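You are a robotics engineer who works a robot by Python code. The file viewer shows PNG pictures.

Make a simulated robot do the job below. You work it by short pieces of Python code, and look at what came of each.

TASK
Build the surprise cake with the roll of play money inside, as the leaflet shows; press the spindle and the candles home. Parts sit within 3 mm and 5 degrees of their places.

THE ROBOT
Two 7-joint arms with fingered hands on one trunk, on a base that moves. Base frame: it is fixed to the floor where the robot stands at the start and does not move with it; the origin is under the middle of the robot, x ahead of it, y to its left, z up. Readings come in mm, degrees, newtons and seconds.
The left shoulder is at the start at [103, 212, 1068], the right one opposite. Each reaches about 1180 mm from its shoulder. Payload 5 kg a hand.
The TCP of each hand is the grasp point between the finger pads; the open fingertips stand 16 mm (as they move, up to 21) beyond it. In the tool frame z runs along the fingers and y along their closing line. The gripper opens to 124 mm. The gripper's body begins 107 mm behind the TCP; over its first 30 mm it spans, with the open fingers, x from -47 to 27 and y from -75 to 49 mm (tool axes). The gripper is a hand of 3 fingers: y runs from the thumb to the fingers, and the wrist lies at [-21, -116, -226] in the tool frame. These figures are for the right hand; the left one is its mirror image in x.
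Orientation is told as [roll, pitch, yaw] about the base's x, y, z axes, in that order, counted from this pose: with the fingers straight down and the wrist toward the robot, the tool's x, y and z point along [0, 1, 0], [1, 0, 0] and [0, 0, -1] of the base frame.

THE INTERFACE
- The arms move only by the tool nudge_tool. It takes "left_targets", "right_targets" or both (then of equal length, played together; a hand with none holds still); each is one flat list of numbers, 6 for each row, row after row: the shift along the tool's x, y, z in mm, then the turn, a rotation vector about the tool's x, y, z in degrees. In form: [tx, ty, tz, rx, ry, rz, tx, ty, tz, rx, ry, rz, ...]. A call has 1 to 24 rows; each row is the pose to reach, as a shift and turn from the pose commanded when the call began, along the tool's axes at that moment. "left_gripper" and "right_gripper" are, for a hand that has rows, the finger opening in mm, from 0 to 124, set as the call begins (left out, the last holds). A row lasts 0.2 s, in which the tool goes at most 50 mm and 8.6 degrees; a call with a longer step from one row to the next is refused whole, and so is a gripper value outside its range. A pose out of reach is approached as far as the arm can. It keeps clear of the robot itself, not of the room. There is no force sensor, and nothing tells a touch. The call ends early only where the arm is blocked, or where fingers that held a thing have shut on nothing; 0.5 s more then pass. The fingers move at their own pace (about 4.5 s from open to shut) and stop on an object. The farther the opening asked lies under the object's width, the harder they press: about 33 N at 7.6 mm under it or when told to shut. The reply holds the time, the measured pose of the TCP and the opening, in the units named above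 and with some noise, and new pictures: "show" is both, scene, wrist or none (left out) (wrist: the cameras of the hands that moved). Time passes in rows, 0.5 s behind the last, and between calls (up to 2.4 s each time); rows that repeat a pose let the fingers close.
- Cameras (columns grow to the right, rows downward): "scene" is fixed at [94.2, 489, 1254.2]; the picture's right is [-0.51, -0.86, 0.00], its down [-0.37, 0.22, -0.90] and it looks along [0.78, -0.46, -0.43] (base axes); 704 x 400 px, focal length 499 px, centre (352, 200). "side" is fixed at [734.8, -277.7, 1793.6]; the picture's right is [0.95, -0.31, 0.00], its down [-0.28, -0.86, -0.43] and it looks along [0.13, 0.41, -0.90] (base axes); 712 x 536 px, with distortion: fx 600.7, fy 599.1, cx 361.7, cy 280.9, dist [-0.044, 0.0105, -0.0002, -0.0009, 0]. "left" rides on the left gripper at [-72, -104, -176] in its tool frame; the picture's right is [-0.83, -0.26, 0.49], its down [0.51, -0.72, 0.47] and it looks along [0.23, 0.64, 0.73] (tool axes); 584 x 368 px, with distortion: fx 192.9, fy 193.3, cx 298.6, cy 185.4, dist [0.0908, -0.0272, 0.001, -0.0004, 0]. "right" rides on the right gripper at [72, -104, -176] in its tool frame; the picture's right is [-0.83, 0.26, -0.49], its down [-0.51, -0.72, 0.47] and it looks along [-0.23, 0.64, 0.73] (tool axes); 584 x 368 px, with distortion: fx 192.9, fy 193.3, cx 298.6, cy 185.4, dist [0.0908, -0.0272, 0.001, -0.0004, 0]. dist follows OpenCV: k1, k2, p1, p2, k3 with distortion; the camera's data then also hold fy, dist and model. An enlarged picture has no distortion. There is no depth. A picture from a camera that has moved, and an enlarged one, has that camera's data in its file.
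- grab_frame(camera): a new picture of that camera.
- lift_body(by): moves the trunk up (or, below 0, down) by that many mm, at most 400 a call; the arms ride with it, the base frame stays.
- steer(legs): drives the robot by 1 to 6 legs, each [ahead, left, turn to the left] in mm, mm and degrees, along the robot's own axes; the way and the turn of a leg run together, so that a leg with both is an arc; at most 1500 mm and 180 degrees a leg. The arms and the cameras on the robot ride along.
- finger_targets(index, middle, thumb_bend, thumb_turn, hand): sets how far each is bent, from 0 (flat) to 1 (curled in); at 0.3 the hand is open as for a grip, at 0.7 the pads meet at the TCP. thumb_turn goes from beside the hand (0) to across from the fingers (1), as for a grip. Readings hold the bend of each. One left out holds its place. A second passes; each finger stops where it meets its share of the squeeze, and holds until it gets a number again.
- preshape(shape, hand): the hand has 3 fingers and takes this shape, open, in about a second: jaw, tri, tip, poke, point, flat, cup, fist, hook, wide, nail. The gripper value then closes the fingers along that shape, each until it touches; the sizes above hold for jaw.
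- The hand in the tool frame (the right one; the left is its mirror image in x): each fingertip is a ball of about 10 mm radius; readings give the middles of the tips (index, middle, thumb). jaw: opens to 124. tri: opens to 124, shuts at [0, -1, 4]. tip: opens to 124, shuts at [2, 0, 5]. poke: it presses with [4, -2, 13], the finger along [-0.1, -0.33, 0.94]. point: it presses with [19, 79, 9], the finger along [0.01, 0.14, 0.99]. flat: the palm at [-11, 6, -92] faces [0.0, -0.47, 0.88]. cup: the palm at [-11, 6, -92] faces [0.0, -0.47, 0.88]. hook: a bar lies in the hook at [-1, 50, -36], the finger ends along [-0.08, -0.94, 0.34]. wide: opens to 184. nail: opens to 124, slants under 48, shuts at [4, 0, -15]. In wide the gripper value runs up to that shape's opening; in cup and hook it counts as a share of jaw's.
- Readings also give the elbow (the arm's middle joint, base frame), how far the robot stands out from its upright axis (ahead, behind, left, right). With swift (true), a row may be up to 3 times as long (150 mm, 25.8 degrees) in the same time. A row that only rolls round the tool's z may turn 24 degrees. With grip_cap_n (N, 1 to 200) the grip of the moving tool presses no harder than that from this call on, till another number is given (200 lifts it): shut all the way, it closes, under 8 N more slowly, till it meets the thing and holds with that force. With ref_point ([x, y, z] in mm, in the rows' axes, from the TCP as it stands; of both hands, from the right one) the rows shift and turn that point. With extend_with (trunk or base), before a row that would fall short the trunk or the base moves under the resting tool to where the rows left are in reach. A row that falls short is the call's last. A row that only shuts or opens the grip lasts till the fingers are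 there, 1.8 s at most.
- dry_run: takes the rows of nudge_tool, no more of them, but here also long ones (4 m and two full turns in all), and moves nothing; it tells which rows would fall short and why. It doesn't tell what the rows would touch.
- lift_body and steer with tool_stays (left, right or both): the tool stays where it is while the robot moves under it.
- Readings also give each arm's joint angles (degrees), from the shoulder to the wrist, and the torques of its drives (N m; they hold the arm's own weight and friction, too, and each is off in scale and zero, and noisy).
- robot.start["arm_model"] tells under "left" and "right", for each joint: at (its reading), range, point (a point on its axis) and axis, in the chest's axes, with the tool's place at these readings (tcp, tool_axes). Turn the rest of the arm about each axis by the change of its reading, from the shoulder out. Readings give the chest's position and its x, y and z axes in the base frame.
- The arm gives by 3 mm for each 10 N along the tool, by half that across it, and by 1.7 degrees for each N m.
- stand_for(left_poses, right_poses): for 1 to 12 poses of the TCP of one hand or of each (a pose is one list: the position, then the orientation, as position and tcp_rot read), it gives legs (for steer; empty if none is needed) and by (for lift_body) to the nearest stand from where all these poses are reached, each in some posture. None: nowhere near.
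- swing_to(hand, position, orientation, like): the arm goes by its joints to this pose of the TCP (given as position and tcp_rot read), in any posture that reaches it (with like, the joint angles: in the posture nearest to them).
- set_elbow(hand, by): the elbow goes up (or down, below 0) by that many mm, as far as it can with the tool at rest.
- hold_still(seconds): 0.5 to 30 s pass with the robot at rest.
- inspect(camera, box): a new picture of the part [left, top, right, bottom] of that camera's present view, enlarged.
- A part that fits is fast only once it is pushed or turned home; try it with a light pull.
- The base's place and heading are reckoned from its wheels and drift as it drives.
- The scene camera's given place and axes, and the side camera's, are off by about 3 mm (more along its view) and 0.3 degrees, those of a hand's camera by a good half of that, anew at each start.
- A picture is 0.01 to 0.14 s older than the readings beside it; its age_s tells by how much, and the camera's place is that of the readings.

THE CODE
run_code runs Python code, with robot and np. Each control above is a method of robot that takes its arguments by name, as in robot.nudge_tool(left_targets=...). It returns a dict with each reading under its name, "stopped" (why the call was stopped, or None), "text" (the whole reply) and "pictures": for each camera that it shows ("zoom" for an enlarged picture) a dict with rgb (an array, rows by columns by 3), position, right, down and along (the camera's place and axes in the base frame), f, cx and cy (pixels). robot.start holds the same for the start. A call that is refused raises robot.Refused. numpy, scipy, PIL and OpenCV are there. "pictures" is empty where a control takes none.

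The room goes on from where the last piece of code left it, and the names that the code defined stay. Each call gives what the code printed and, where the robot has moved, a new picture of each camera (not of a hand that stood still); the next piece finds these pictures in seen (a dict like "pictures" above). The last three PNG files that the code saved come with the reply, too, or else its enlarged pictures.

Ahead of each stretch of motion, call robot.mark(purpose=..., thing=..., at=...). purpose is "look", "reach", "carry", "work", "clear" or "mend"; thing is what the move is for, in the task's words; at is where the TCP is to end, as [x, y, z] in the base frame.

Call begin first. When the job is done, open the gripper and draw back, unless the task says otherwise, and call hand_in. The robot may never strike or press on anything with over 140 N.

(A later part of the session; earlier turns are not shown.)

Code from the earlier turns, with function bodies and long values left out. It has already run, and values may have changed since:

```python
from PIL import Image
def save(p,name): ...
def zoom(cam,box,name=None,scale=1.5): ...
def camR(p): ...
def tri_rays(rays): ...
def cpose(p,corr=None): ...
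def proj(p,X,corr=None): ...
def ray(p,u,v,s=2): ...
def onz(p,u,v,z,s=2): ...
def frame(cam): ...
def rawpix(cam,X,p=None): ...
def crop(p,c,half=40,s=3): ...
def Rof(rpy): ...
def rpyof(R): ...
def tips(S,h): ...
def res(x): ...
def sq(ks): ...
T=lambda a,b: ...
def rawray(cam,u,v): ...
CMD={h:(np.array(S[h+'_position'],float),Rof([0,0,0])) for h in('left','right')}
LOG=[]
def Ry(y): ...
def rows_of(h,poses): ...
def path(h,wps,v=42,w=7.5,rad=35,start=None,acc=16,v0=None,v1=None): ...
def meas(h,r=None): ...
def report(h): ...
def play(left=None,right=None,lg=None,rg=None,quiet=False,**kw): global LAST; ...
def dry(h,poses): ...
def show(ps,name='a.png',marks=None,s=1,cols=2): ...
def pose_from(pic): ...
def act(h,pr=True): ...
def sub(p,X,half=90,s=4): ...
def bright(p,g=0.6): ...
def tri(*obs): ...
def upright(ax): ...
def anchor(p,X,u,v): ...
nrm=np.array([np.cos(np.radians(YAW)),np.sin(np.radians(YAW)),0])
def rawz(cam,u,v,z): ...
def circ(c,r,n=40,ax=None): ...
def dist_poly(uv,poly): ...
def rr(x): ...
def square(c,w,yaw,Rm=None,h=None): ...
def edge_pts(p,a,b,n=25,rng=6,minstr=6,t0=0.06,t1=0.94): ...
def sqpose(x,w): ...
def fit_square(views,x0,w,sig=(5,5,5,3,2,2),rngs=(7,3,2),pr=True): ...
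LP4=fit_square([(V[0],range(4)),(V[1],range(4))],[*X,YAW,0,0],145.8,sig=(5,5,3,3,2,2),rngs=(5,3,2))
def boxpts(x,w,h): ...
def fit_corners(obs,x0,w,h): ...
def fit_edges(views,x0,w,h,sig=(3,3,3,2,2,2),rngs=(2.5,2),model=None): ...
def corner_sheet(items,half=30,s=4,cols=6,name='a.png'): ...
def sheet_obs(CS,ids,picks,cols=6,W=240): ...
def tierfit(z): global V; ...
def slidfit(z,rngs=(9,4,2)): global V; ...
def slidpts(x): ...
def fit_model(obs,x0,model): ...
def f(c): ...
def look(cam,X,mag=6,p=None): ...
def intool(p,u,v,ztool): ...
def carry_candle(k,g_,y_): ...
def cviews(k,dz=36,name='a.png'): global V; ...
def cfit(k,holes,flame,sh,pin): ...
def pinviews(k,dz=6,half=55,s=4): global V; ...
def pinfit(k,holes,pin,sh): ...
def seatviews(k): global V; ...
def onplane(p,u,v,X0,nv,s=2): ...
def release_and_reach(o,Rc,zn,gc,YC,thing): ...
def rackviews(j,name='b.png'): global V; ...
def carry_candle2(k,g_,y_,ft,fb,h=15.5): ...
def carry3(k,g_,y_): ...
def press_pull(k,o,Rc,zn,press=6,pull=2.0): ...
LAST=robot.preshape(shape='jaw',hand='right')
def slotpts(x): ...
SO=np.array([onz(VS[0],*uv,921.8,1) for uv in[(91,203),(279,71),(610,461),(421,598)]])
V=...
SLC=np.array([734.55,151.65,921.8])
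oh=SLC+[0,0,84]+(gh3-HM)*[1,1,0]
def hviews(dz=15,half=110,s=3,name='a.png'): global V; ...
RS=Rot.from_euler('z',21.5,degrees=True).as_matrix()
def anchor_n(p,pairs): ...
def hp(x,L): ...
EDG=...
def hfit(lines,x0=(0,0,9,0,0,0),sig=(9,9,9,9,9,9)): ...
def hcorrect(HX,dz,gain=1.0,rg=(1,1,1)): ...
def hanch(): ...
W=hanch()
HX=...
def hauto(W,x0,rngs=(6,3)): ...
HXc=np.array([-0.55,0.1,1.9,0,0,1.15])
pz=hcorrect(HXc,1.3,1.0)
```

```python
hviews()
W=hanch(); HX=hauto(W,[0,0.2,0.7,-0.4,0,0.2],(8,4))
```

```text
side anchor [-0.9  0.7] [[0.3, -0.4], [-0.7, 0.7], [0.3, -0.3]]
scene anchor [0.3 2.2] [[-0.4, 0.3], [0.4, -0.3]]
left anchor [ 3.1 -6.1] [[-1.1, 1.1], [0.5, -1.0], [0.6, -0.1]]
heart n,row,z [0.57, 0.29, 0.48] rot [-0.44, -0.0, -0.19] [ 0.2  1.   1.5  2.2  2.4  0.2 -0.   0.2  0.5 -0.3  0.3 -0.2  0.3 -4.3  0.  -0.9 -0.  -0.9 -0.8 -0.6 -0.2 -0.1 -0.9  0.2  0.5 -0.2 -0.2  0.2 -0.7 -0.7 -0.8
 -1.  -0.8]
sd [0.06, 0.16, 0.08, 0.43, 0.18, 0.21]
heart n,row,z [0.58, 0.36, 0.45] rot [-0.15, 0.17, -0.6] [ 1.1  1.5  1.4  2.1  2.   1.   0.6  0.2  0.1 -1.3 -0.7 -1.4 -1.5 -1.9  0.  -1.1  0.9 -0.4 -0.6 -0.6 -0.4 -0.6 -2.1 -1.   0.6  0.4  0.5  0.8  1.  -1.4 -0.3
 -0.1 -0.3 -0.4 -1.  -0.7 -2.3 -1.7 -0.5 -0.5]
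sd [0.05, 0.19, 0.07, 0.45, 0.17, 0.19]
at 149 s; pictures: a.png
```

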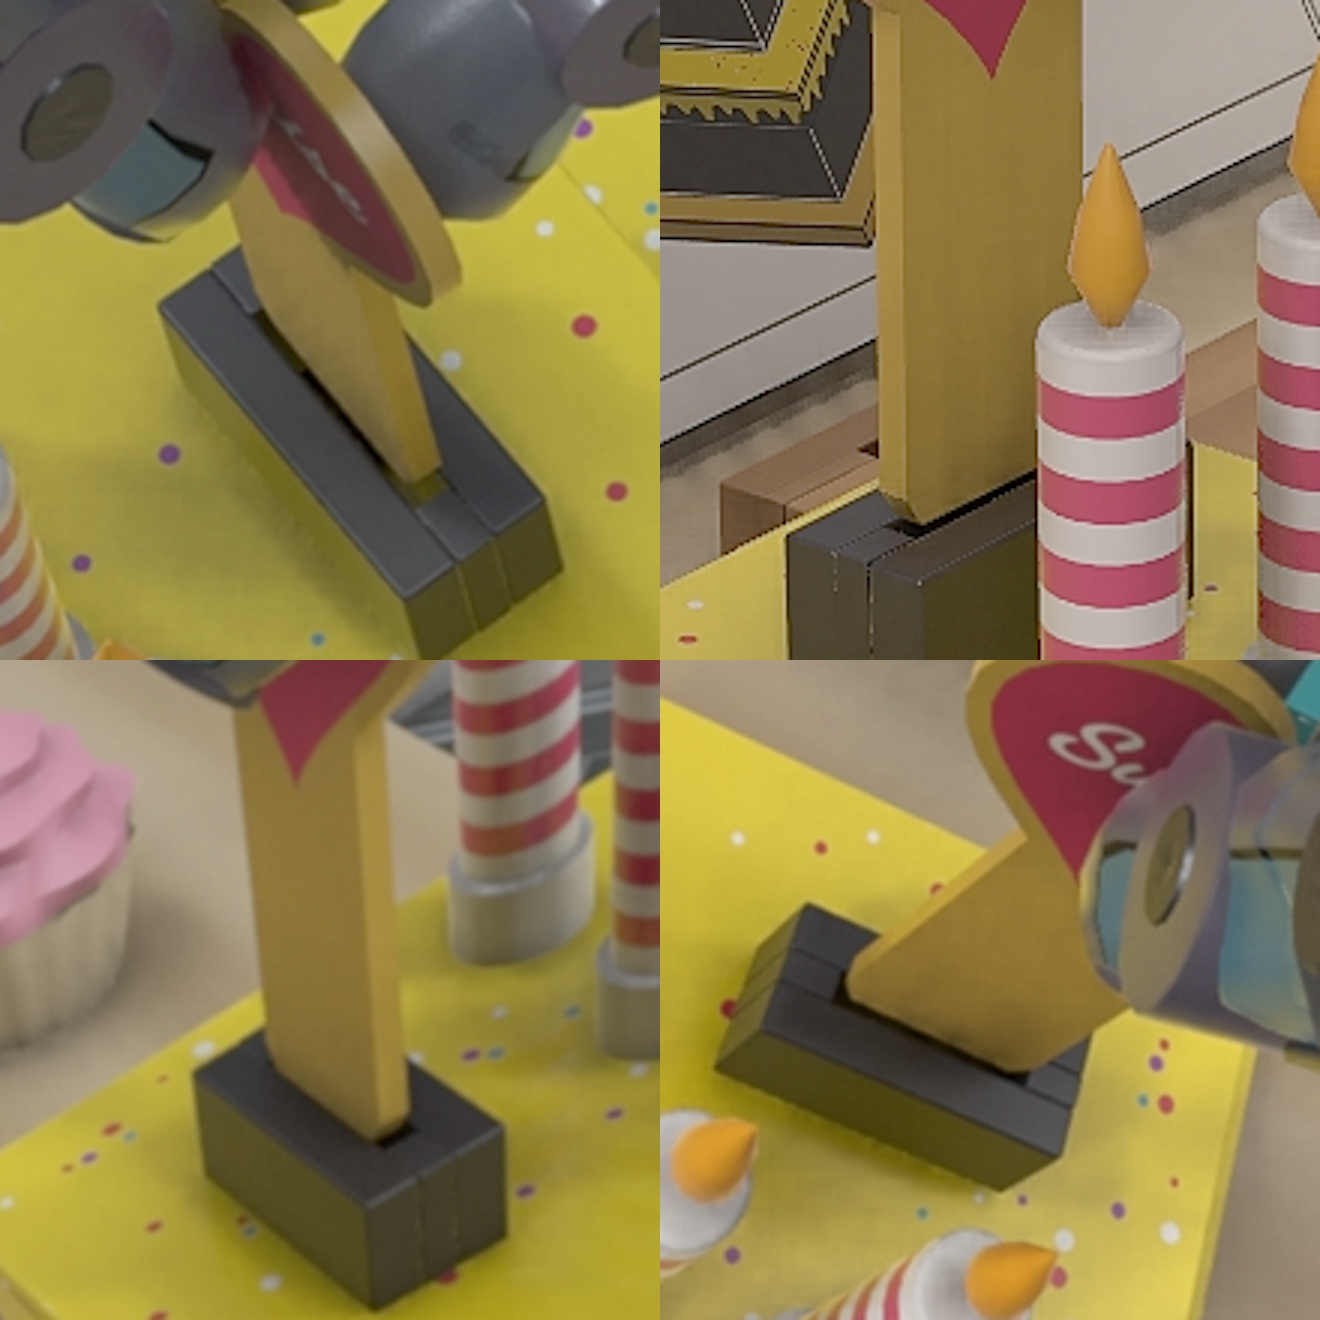

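```python
pz=hcorrect(np.array([0.48,0.2,0.45,0,0,-0.25]),0,1.0)
play(right=[pz,(pz[0]-[0,0,0.4],pz[1]),(pz[0]-[0,0,2.3],pz[1])])
```

```text
right t 149.3 pos [733.  151.2 996.5] rot [0.4, -3.6, 18.8] err [-0.35, -1.31, 2.89] w 0.1 tips [[9.1, 7.8, 4.4], [-16.3, 9.2, 4.7], [-0.3, -10.8, 3.4]] stop None
at 149 s; pictures: scene, side
```

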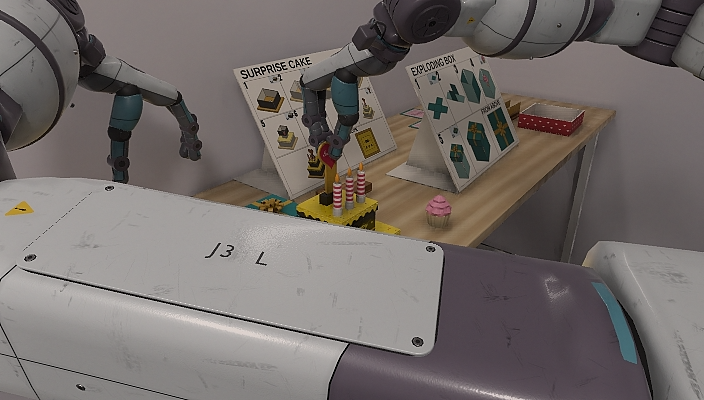

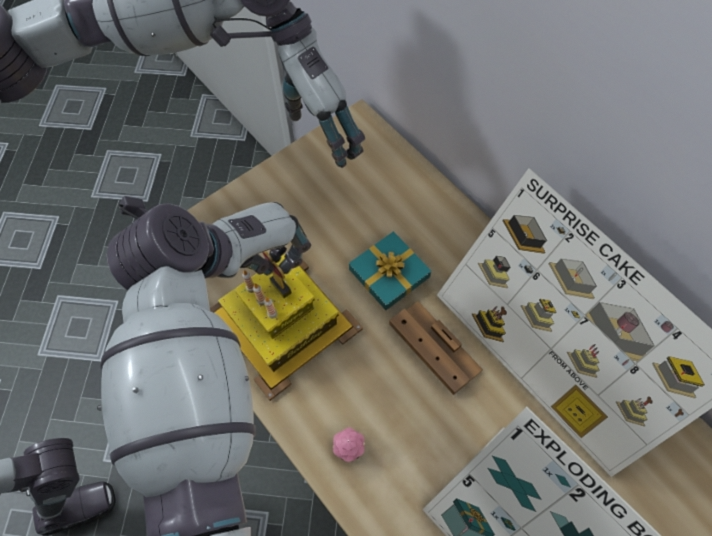

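```python
hviews()
W=hanch()
print(onplane(W[1],333,79,SLC-1*nrm,nrm,1)-SLC)
```

```text
side anchor [-0.9  0.7] [[0.3, -0.4], [-0.7, 0.7], [0.3, -0.3]]
scene anchor [0.3 2.2] [[-0.4, 0.3], [0.4, -0.3]]
left anchor [ 3.1 -6.1] [[-1.1, 1.1], [0.5, -1.0], [0.6, -0.1]]
[-1.1  0.  39.6]
at 149 s; pictures: a.png
```

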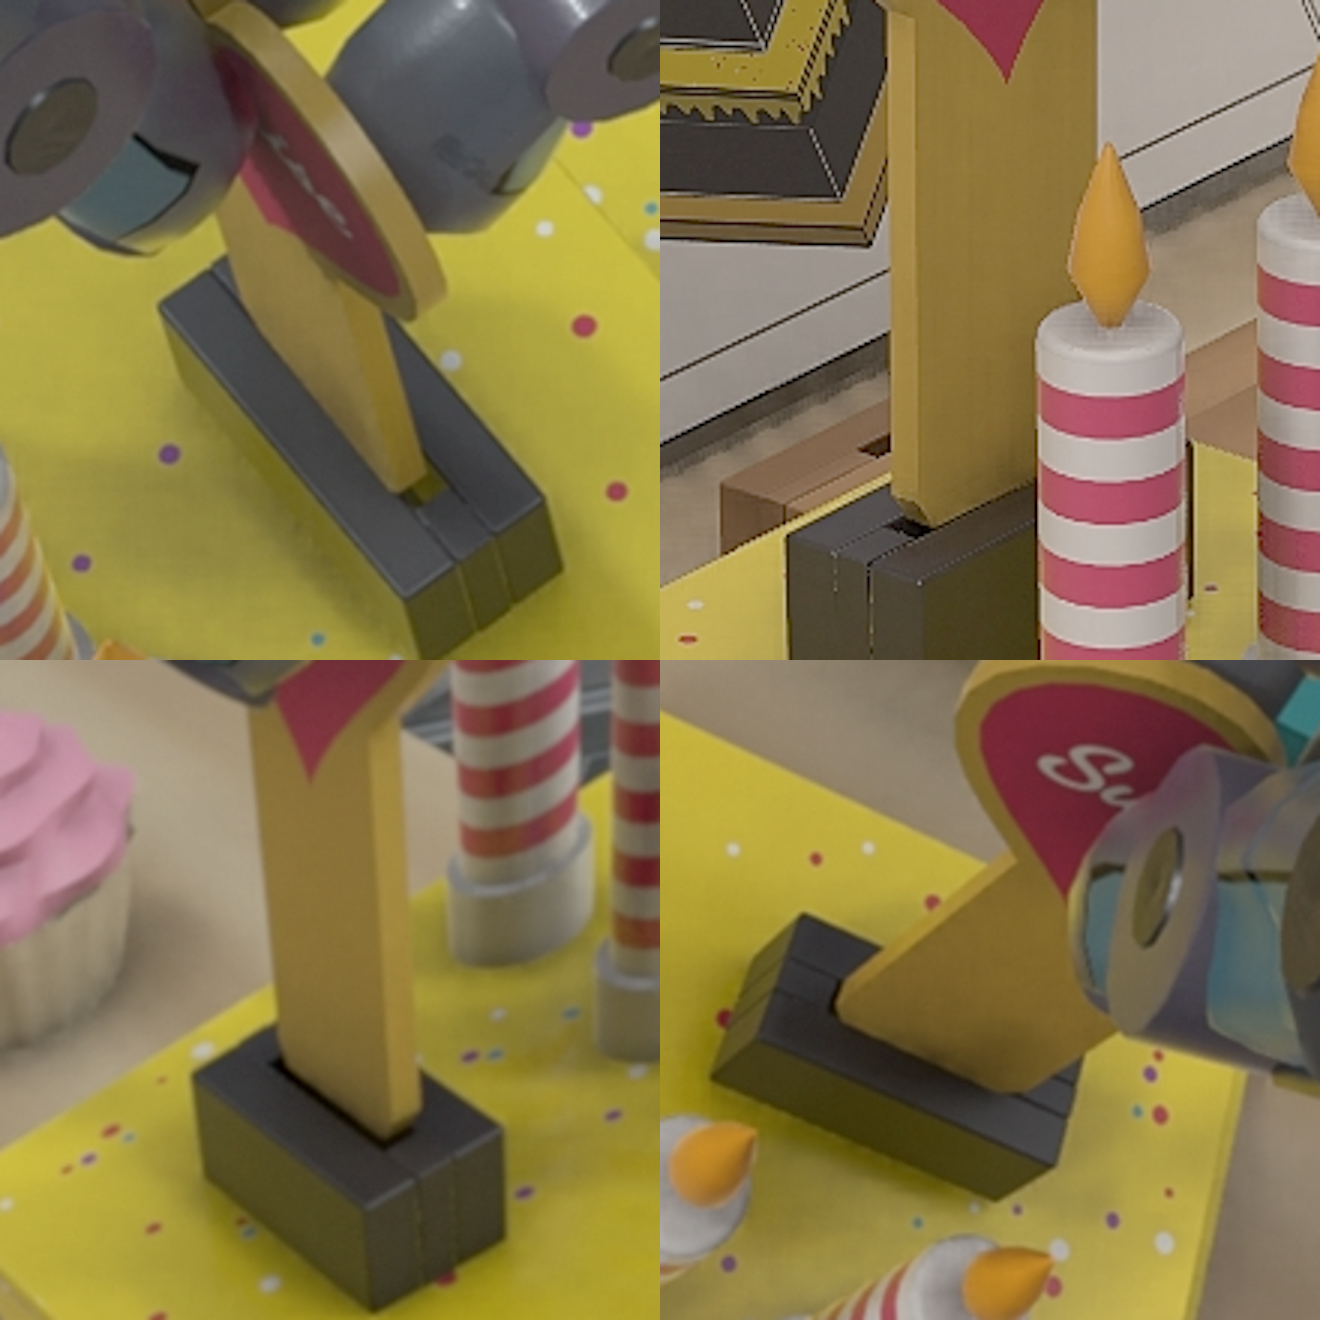

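```python
HX=hauto(W,[-0.8,0.2,0,0,-0.5,-0.3],(8,4))
for r,c in LOG[-5:]: print(np.round(RS.T@(c['right'][0]-SLC),2).tolist(),np.round(rpyof(c['right'][1]),2).tolist(),r['right_joint angles'],r['right_joint torques'])
```

```text
heart n,row,z [-0.61, 0.83, 0.26] rot [0.99, -0.56, -0.65] [ 2.8  2.7  2.9  2.8  2.9 -0.7 -0.3 -0.5 -0.7 -0.6 -3.3 -2.5 -1.4 -3.7 -8.6  0.   0.1  0.2  0.5 -2.5 -1.5 -2.1 -2.1 -2.1 -0.1 -5.5 -0.4 -0.4 -0.5 -0.8  1.6
 -2.1  3.  -0.9 -2.3 -2.1 -2.  -2.1 -1.7 -2.5 -2.7 -2.2 -1.4 -0.8]
sd [0.07, 0.17, 0.11, 0.47, 0.22, 0.23]
heart n,row,z [-0.61, 0.75, 0.3] rot [0.89, -0.5, -0.86] [ 2.9  3.   2.8  2.7  2.8  0.9 -0.7 -0.7 -0.5 -0.8 -2.5 -2.8 -2.1  0.   0.2  0.3  0.7 -2.1 -1.1 -1.6 -1.6 -1.6 -0.9  0.2 -0.5 -0.5 -0.5 -0.7  2.3 -1.2  0.1
 -2.1 -2.  -2.2 -2.6 -2.2 -1.7 -1.9 -1.1 -0.3  0.2]
sd [0.07, 0.16, 0.11, 0.45, 0.22, 0.21]
[189.16, -207.77, -62.51] [0.0, -3.0, 21.6] [125.7, 21.4, -87.3, 70.8, -112.8, 56.9, -146.2] [56.1, -1.3, 19.1, -0.44, -0.37, -0.91, 0.38]
[-0.4, 2.65, 84.0] [0.0, -3.0, 21.6] [139.0, 20.7, -85.4, 104.7, -112.9, 77.8, -114.2] [44.54, -0.69, 19.84, -4.93, -1.08, -0.59, 0.36]
[-0.89, 1.53, 75.41] [0.58, -3.39, 19.89] [138.3, 20.9, -85.8, 105.4, -114.0, 77.9, -112.0] [45.33, -0.84, 18.98, -4.7, -1.21, -0.37, 0.24]
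[-0.32, 1.44, 74.11] [0.58, -3.39, 18.74] [138.5, 20.6, -86.1, 105.5, -114.7, 78.7, -110.6] [44.8, -0.92, 20.3, -5.02, -1.18, -0.44, 0.24]
[-0.8, 1.23, 71.81] [0.58, -3.39, 18.99] [138.4, 20.7, -86.1, 105.8, -114.8, 78.7, -110.4] [44.03, -0.23, 18.62, -3.67, -1.12, -0.32, 0.37]
at 149 s; pictures: none, as the robot has not moved
```

```python
robot.mark(purpose='mend',thing='heart topper',at=(oh-[0,0,26.5]).tolist())
pz=hcorrect(np.array([-0.28,0.3,0,-1.3,0,-0.2]),-2.6,1.0)
play(right=[pz])
```

```text
right t 150.0 pos [734.4 150.  995.8] rot [1.5, -3.4, 19.1] err [0.08, -0.81, -0.42] w 0.1 tips [[9.1, 7.8, 4.4], [-16.3, 9.2, 4.7], [-0.3, -10.8, 3.4]] stop None
at 150 s; pictures: scene, side
```

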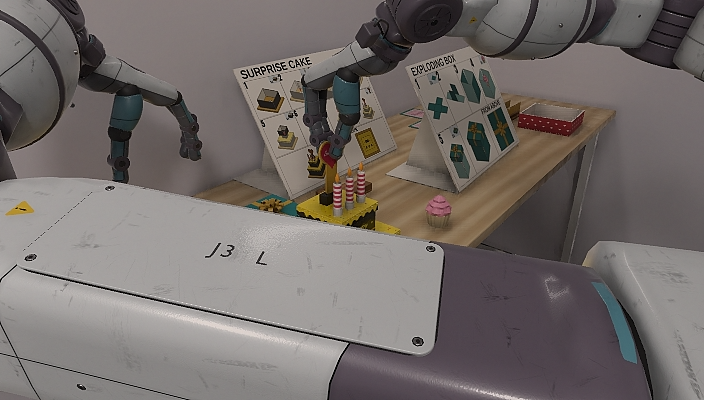

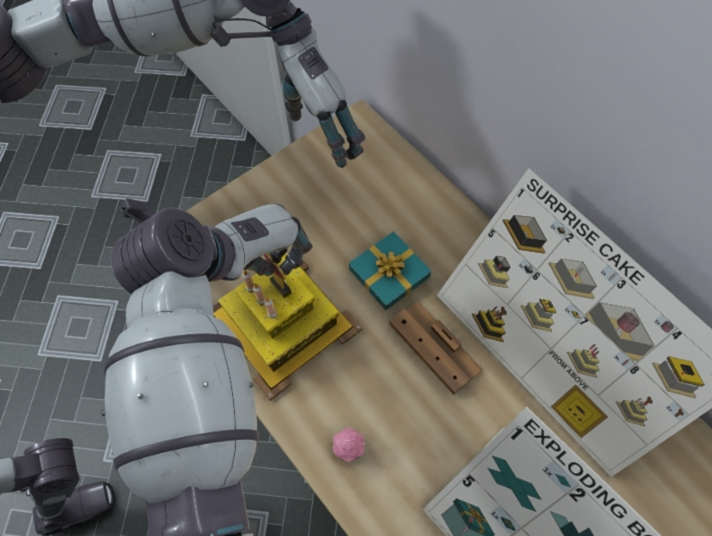

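```python
hviews()
W=hanch(); HX=hauto(W,[0,0.3,0.7,1.5,0,-0.4],(12,5,3))
```

```text
side anchor [-0.9  0.7] [[0.3, -0.4], [-0.7, 0.7], [0.3, -0.3]]
scene anchor [0.3 2.2] [[-0.4, 0.3], [0.4, -0.3]]
left anchor [ 3.1 -6.1] [[-1.1, 1.1], [0.5, -1.0], [0.6, -0.1]]
heart n,row,z [-0.7, 0.37, 0.36] rot [1.71, -0.5, -0.36] [-0.3 -1.2 -0.9 -0.  -0.5 -3.1 16.1  2.   0.5  0.1  0.3 -1.2 -0.3 -0.6 -0.7 -0.2  0.2 -4.7  0.2  0.2 -0.2 -0.2  4.  -1.1  2.8  0.1 -0.1 -0.5 -0.3 -0.9 -0.8
  0.3 -0.6  0.3 -1.  -0.1]
sd [0.06, 0.16, 0.07, 0.41, 0.17, 0.19]
heart n,row,z [-0.85, 0.38, 0.38] rot [1.38, 0.0, -0.42] [ 1.8  1.8  1.8  1.8  2.1  0.2 -0.   0.  -0.4 -0.9 -1.6 -2.5  2.   0.7  0.7 -1.9  2.4 -1.3 -1.4 -1.5 -1.6 -1.  -0.4 -0.6 -0.2 -0.4  0.3  2.9 -1.7  2.4 -0.1
 -1.3 -1.  -1.6 -2.3 -2.6 -0.8 -1.4  0.2 -0.9  0.5]
sd [0.06, 0.16, 0.09, 0.46, 0.21, 0.19]
heart n,row,z [-0.87, 0.23, 0.42] rot [1.15, -0.0, -0.54] [ 1.8  2.   1.7  1.9  1.8  0.4 -0.5  0.1 -0.  -0.4 -2.4  1.4 -0.4  0.   0.5  1.2 -1.4 -1.4 -1.3 -1.3 -0.7 -0.1 -0.4 -0.3 -0.5 -0.1 -1.2  2.7  0.7 -1.3 -1.2
 -1.8 -2.5 -0.3 -0.7  0.5 -0.7  0.4]
sd [0.06, 0.15, 0.09, 0.43, 0.2, 0.19]
at 150 s; pictures: a.png
```

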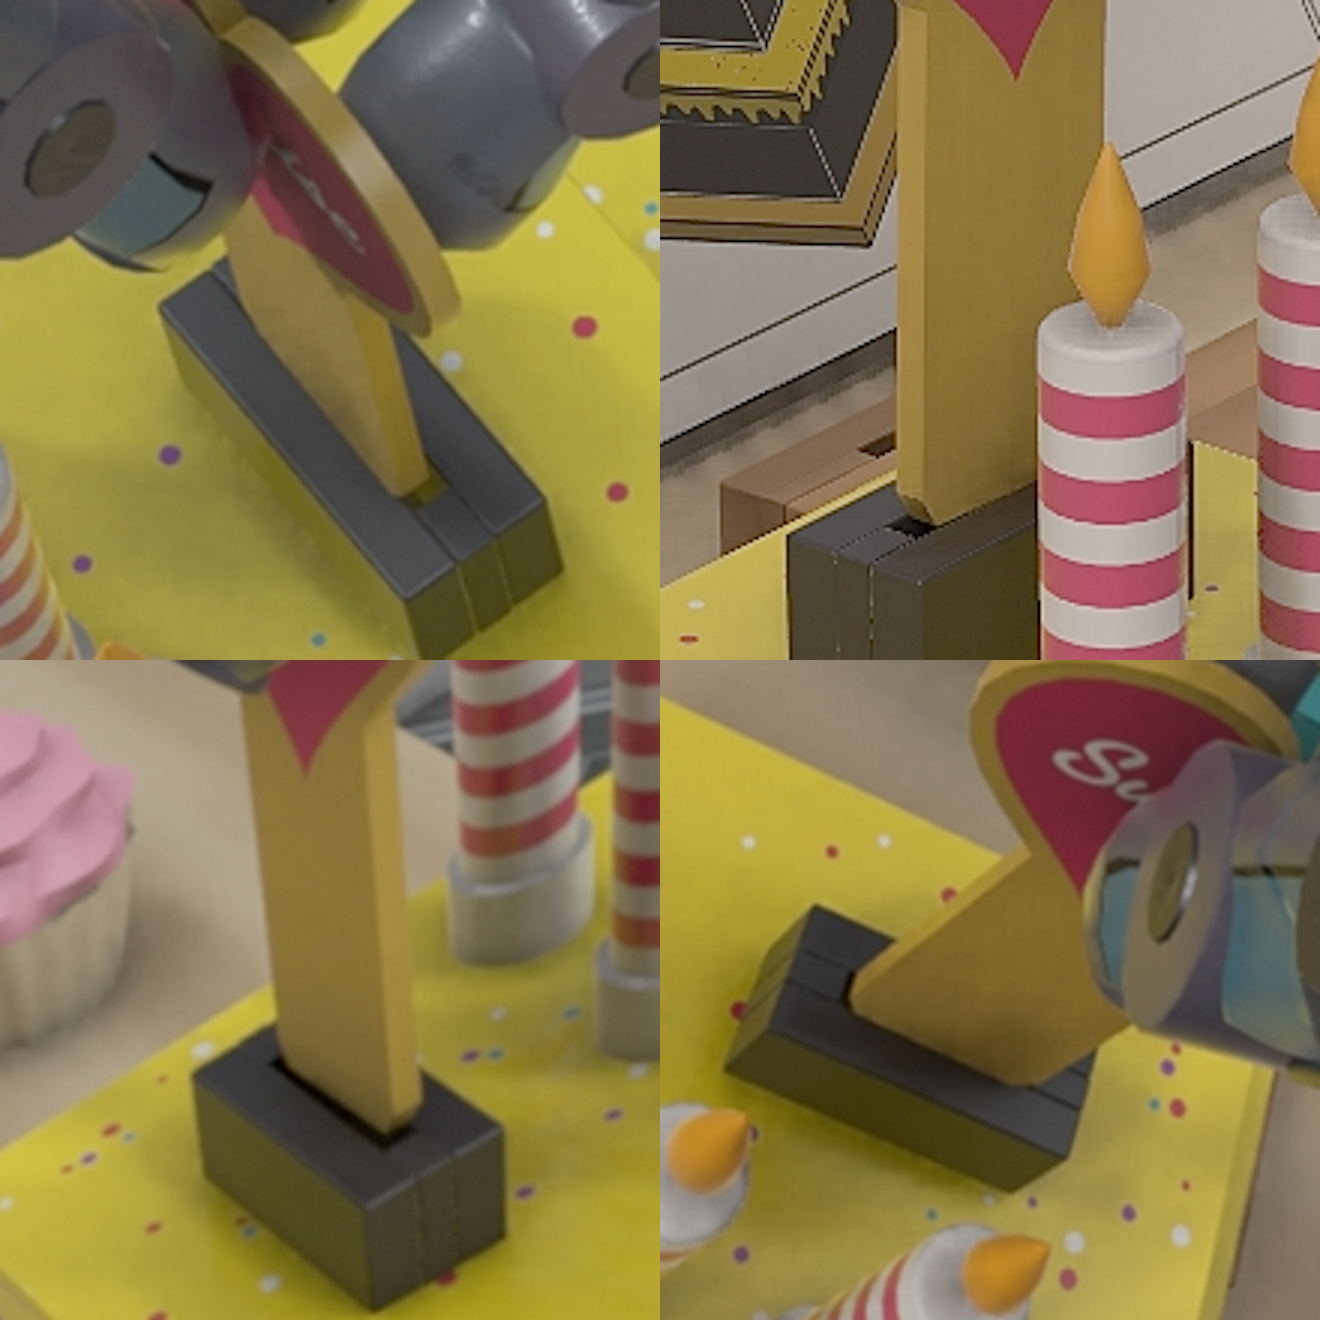

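```python
import io,contextlib
def hmeas(x0):
    global W
    with contextlib.redirect_stdout(io.StringIO()):
        hviews(); W=hanch(); x=hauto(W,x0,(10,5,3))
    nc=x[0]+10*np.radians(x[5]); print('heart',np.round(x,2).tolist(),'corner n',round(nc,2),'z',round(x[2]-10*np.radians(x[3]),2)); return x,nc
def hstep(dn,dz,dr=0):
    p,R=CMD['right']; play(right=[(p+RS@np.array([dn,dr,dz]),R)],quiet=True)
hstep(0.6,0); HX,nc=hmeas(HX+[0.8,0,0,0,0,0])
if abs(nc)<0.25:
    hstep(0,-0.9); HX,nc=hmeas(HX+[0,0,-0.6,0,0,0])
```

```text
heart [0.18, -0.51, 0.3, 1.42, -0.09, -0.28] corner n 0.13 z 0.05
heart [-0.04, -0.17, 0.26, 1.03, -0.42, 0.1] corner n -0.02 z 0.08
at 151 s; pictures: scene, side, a.png
```

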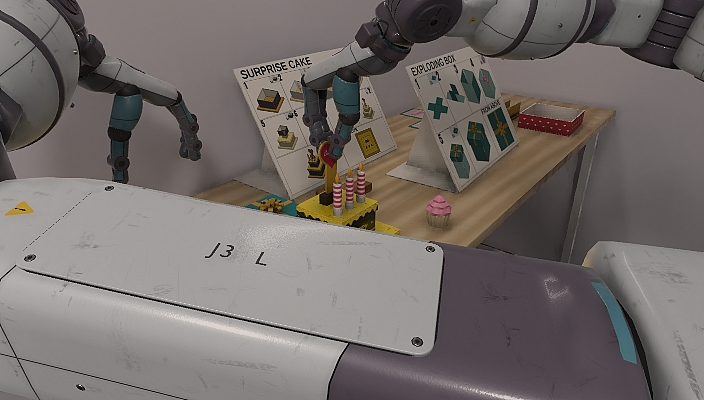

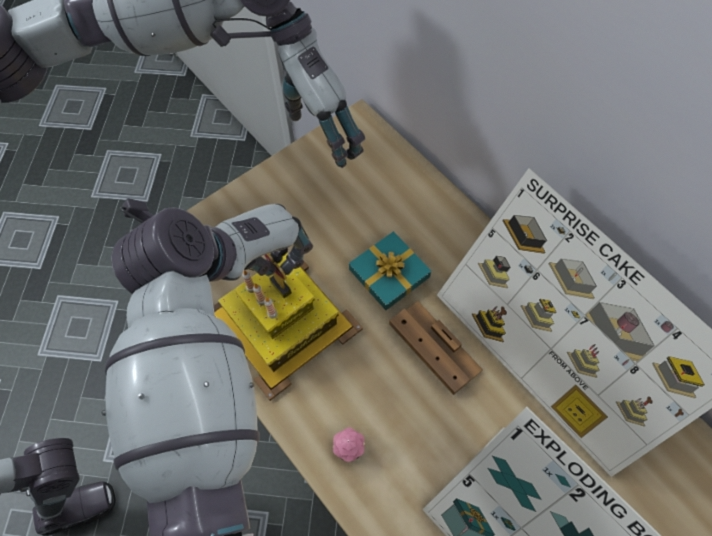

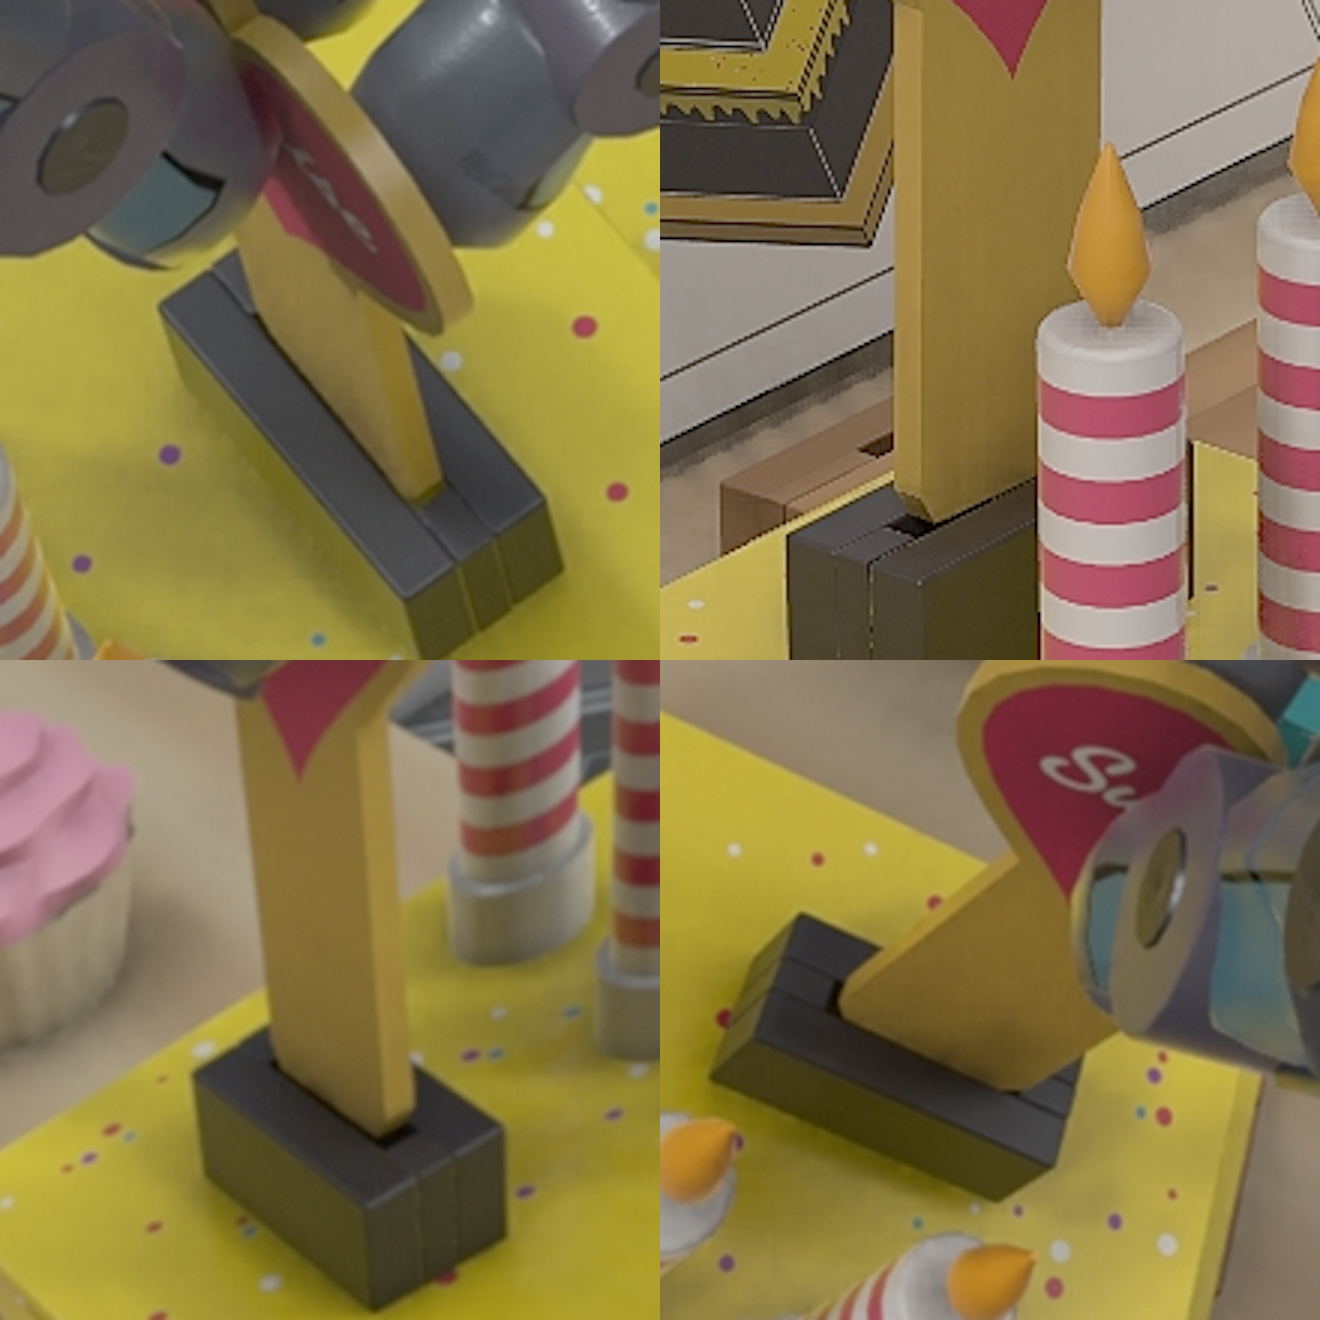

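```python
hstep(0.1,-2.0,0.3); report('right'); print(LAST['right_joint torques'])
hviews()
```

```text
right t 151.6 pos [734.9 149.2 994.8] rot [1.5, -3.4, 19.3] err [0.04, -2.15, 1.48] w 0.1 tips [[9.1, 7.8, 4.4], [-16.3, 9.2, 4.7], [-0.3, -10.8, 3.4]] stop None
[45.38, -0.01, 18.64, -4.14, -1.24, -0.48, 0.43]
at 152 s; pictures: scene, side, a.png
```

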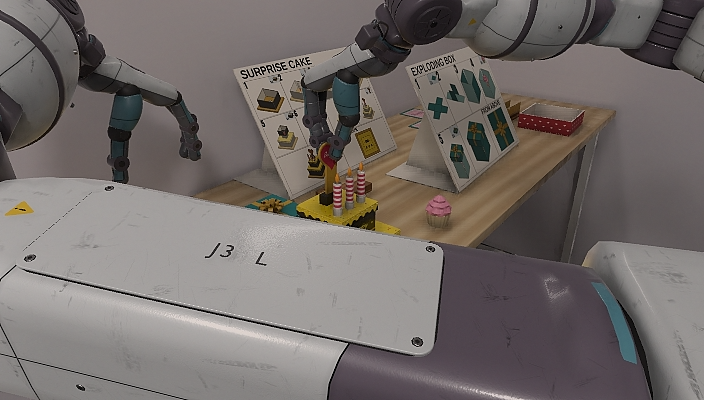

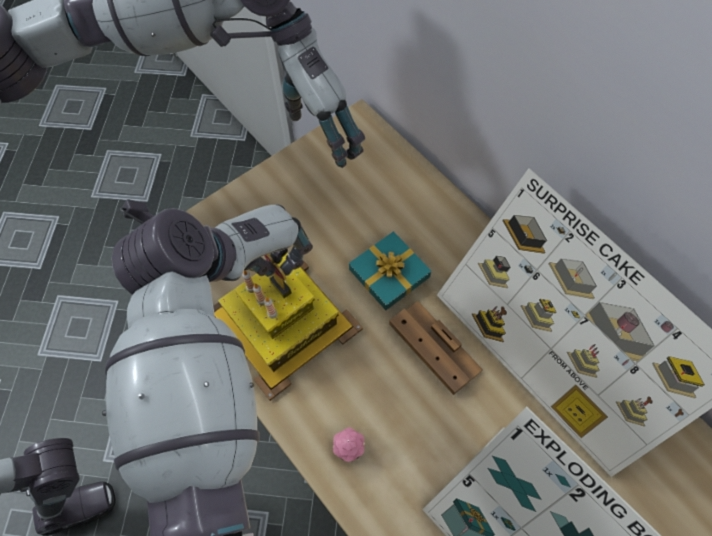

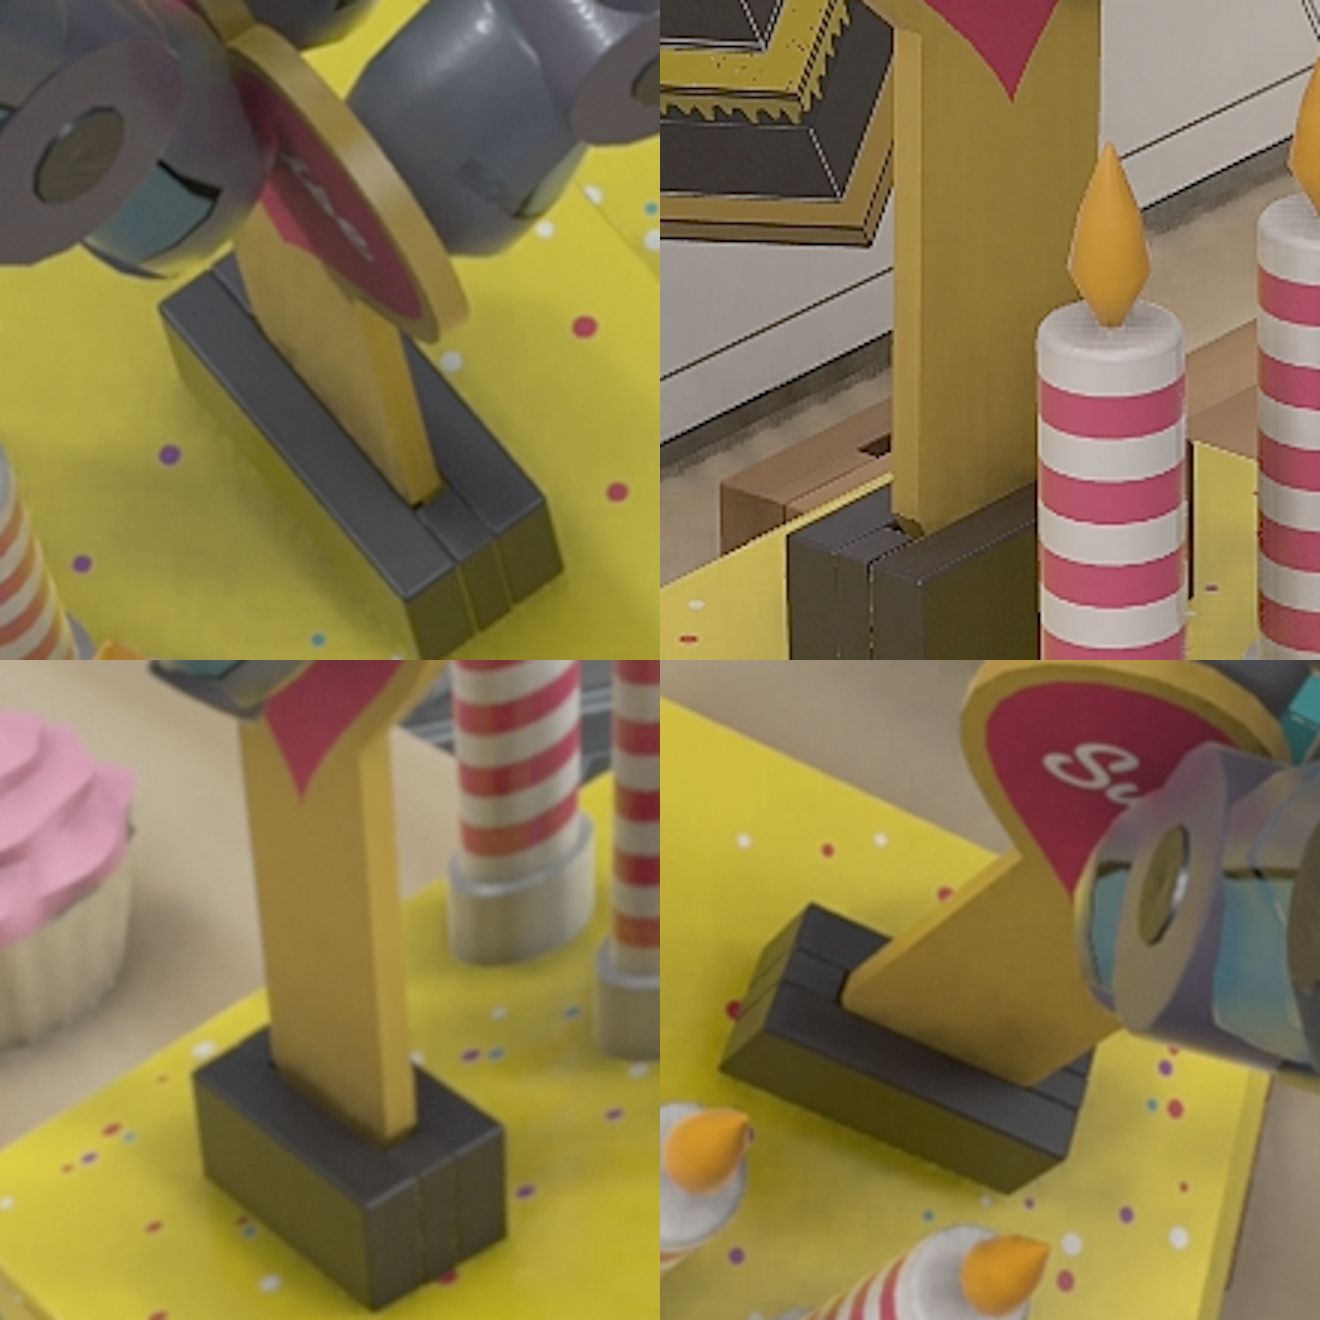

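```python
robot.mark(purpose='carry',thing='heart topper',at=(CMD['right'][0]-[0,0,15]).tolist())
pz=hcorrect(np.array([0,0,-1.7,1.2,-0.2,0]),15.2,1.0)
play(right=path('right',[pz],v=4,acc=3)); print(LAST['right_joint torques'])
X=SLC+[0,0,32]
V=[bright(sub(look('scene',X,4),X,150,2)),bright(sub(look('left',X,2.5),X,150,2)),bright(sub(look('side',X,4),X,150,2)),bright(sub(look('right',X,2.5),X,150,2))]
show(V,marks=[SLC-1.5*nrm+[0,0,39.2-16],SLC+1.5*nrm+[0,0,39.2-16]]+list(SO))
```

```text
right t 152.9 pos [734.2 152.3 980.1] rot [0.7, -3.4, 19.4] err [-0.34, -0.57, 1.99] w 0.1 tips [[9.1, 7.8, 4.4], [-16.3, 9.2, 4.7], [-0.3, -10.8, 3.4]] stop None
[43.71, -0.29, 19.74, -2.68, -1.07, -0.3, 0.2]
at 153 s; pictures: scene, right, side, a.png
```

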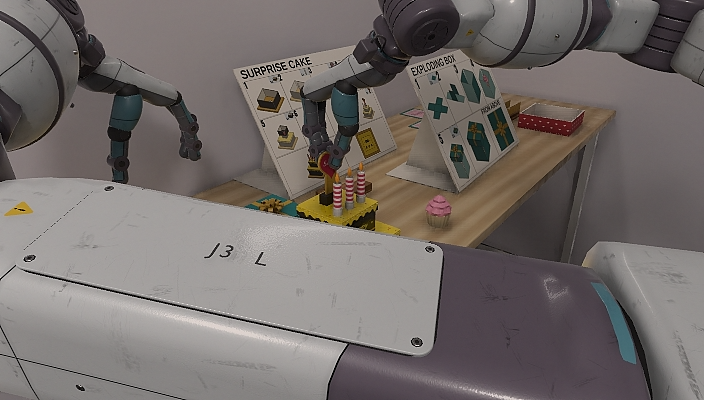

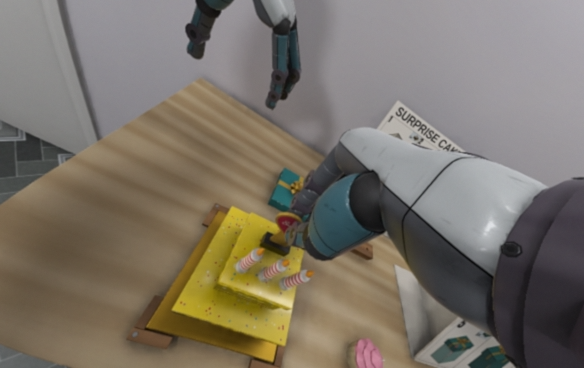

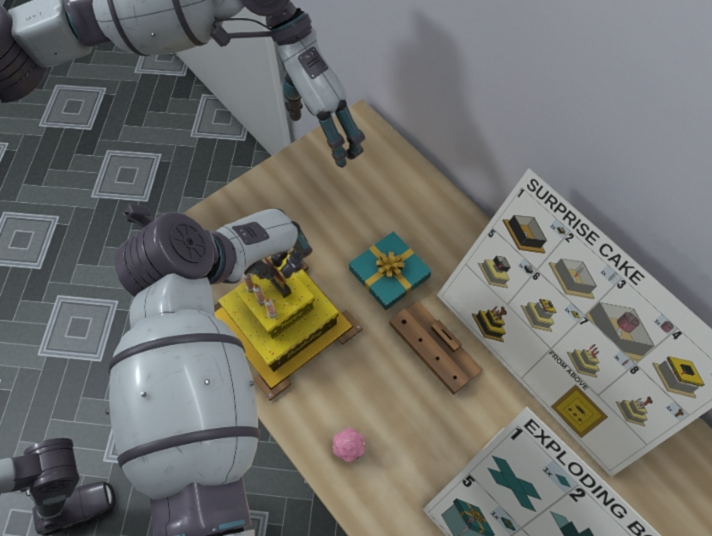

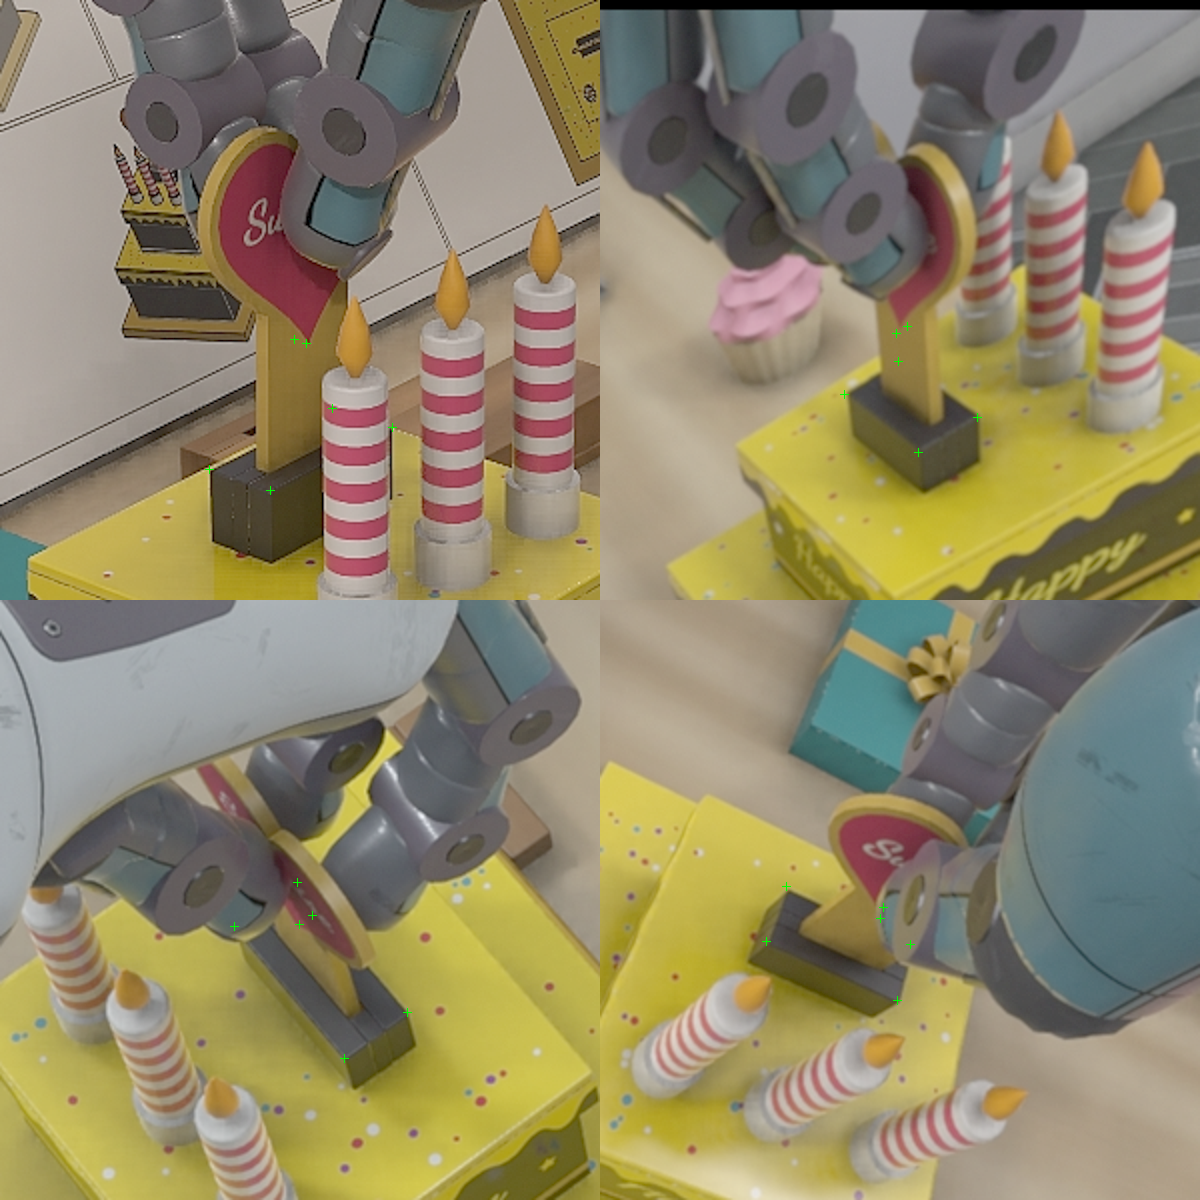

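```python
p,R=CMD['right']; fin=np.array([690,-170,1055.])
robot.mark(purpose='clear',thing='heart topper',at=fin.tolist())
play(right=[(p+[0,0,0.6],R)]*4,rg=14,quiet=True)
play(right=path('right',[(p+[0,0,44],R)],v0=10,v1=60),quiet=True)
play(right=path('right',[(p+[0,0,72],R),(fin,0)],rad=25,v0=25),rg=90,grip_cap_n=200)
```

```text
right t 158.3 pos [ 688.2 -169.6 1055. ] rot [-0.1, -0.1, 0.1] err [-1.8, 0.4, 0.0] w 90.8 tips [[8.5, 54.7, 4.4], [-15.7, 54.4, 3.8], [-1.1, -55.7, 4.2]] stop None
at 158 s; pictures: scene, right, side
```

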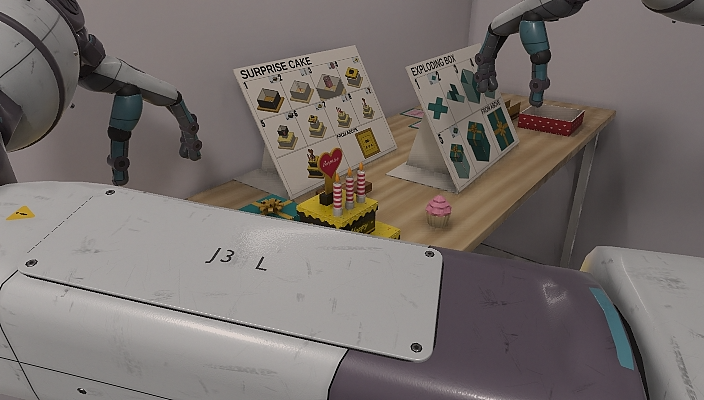

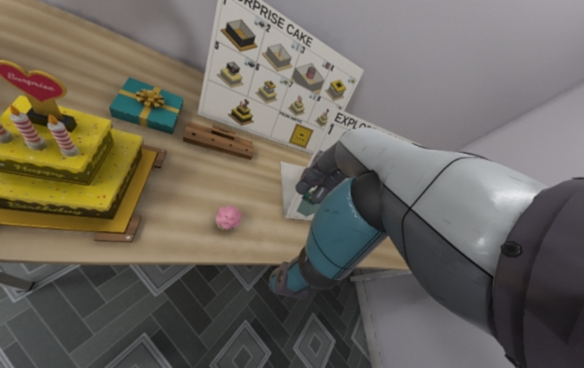

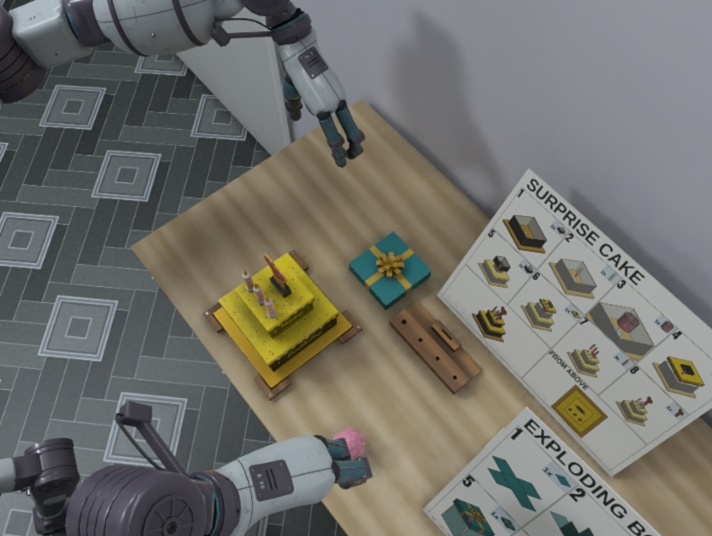

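```python
X=np.array([720.5,146.5,885.])
V=[look('side',X,3.3),bright(look('scene',X+[0,0,45],4)),bright(look('left',X,2.2)),bright(look('right',X,1.8))]
print('plate'); PL=fit_edges([(V[0],[(2,3),(3,0)])],np.r_[720.5,146.3,788,21.6,0,-0.1],180,8,sig=(3,3,.1,2,.05,.05),rngs=(4,2))
print('big lid'); L1=fit_edges([(V[0],[(0,1),(1,2),(2,3),(3,0)]),(V[1],[(2,3),(3,0)])],LP4,145.8,19,sig=(3,3,1,2,.5,.5),rngs=(4,2))
print('small lid'); L2=fit_edges([(V[0],[(0,1),(1,2),(2,3),(3,0)]),(V[1],[(0,1),(1,2),(2,3),(3,0)])],np.r_[721.5,146.4,905.8,21.5,0,0],92,14.5,sig=(3,3,1,2,.5,.5),rngs=(3,2))
print('tier'); L3=fit_edges([(V[0],[(6,7),(3,7),(2,6)]),(V[1],[(3,7),(1,5)])],np.r_[720.5,146.5,902.8,22,0,0],86,50,sig=(3,3,.1,2,.1,.1),rngs=(3,2))
show(V,marks=list(slotpts(L2)[:3])+list(boxpts(L1,145.8,19)[:4])+list(boxpts(L2,92,14.5)[:4])+[SLC-1.5*nrm+[0,0,23.2],SLC-1.5*nrm+[0,0,59.7]])
now=frame('side')['rgb']; st0=robot.start['pictures']['side']['rgb']
Image.fromarray(np.hstack([st0,now]).astype(np.uint8)).save('b.png')
```

```text
plate
edges [720.75, 147.14, 788.0, 21.61, -0.0, -0.1] n [22, 23] rms 0.08
big lid
edges [720.43, 145.87, 853.27, 21.08, 0.4, -0.41] n [22, 20, 25, 24, 13, 5] rms 0.39
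small lid
edges [721.08, 146.89, 905.83, 21.67, -0.1, -0.21] n [23, 25, 10, 5, 25, 16, 13, 25] rms 0.38
tier
edges [720.19, 146.74, 902.81, 22.38, -0.01, 0.02] n [20, 19, 6, 20, 9] rms 0.40
at 158 s; pictures: a.png, b.png
```

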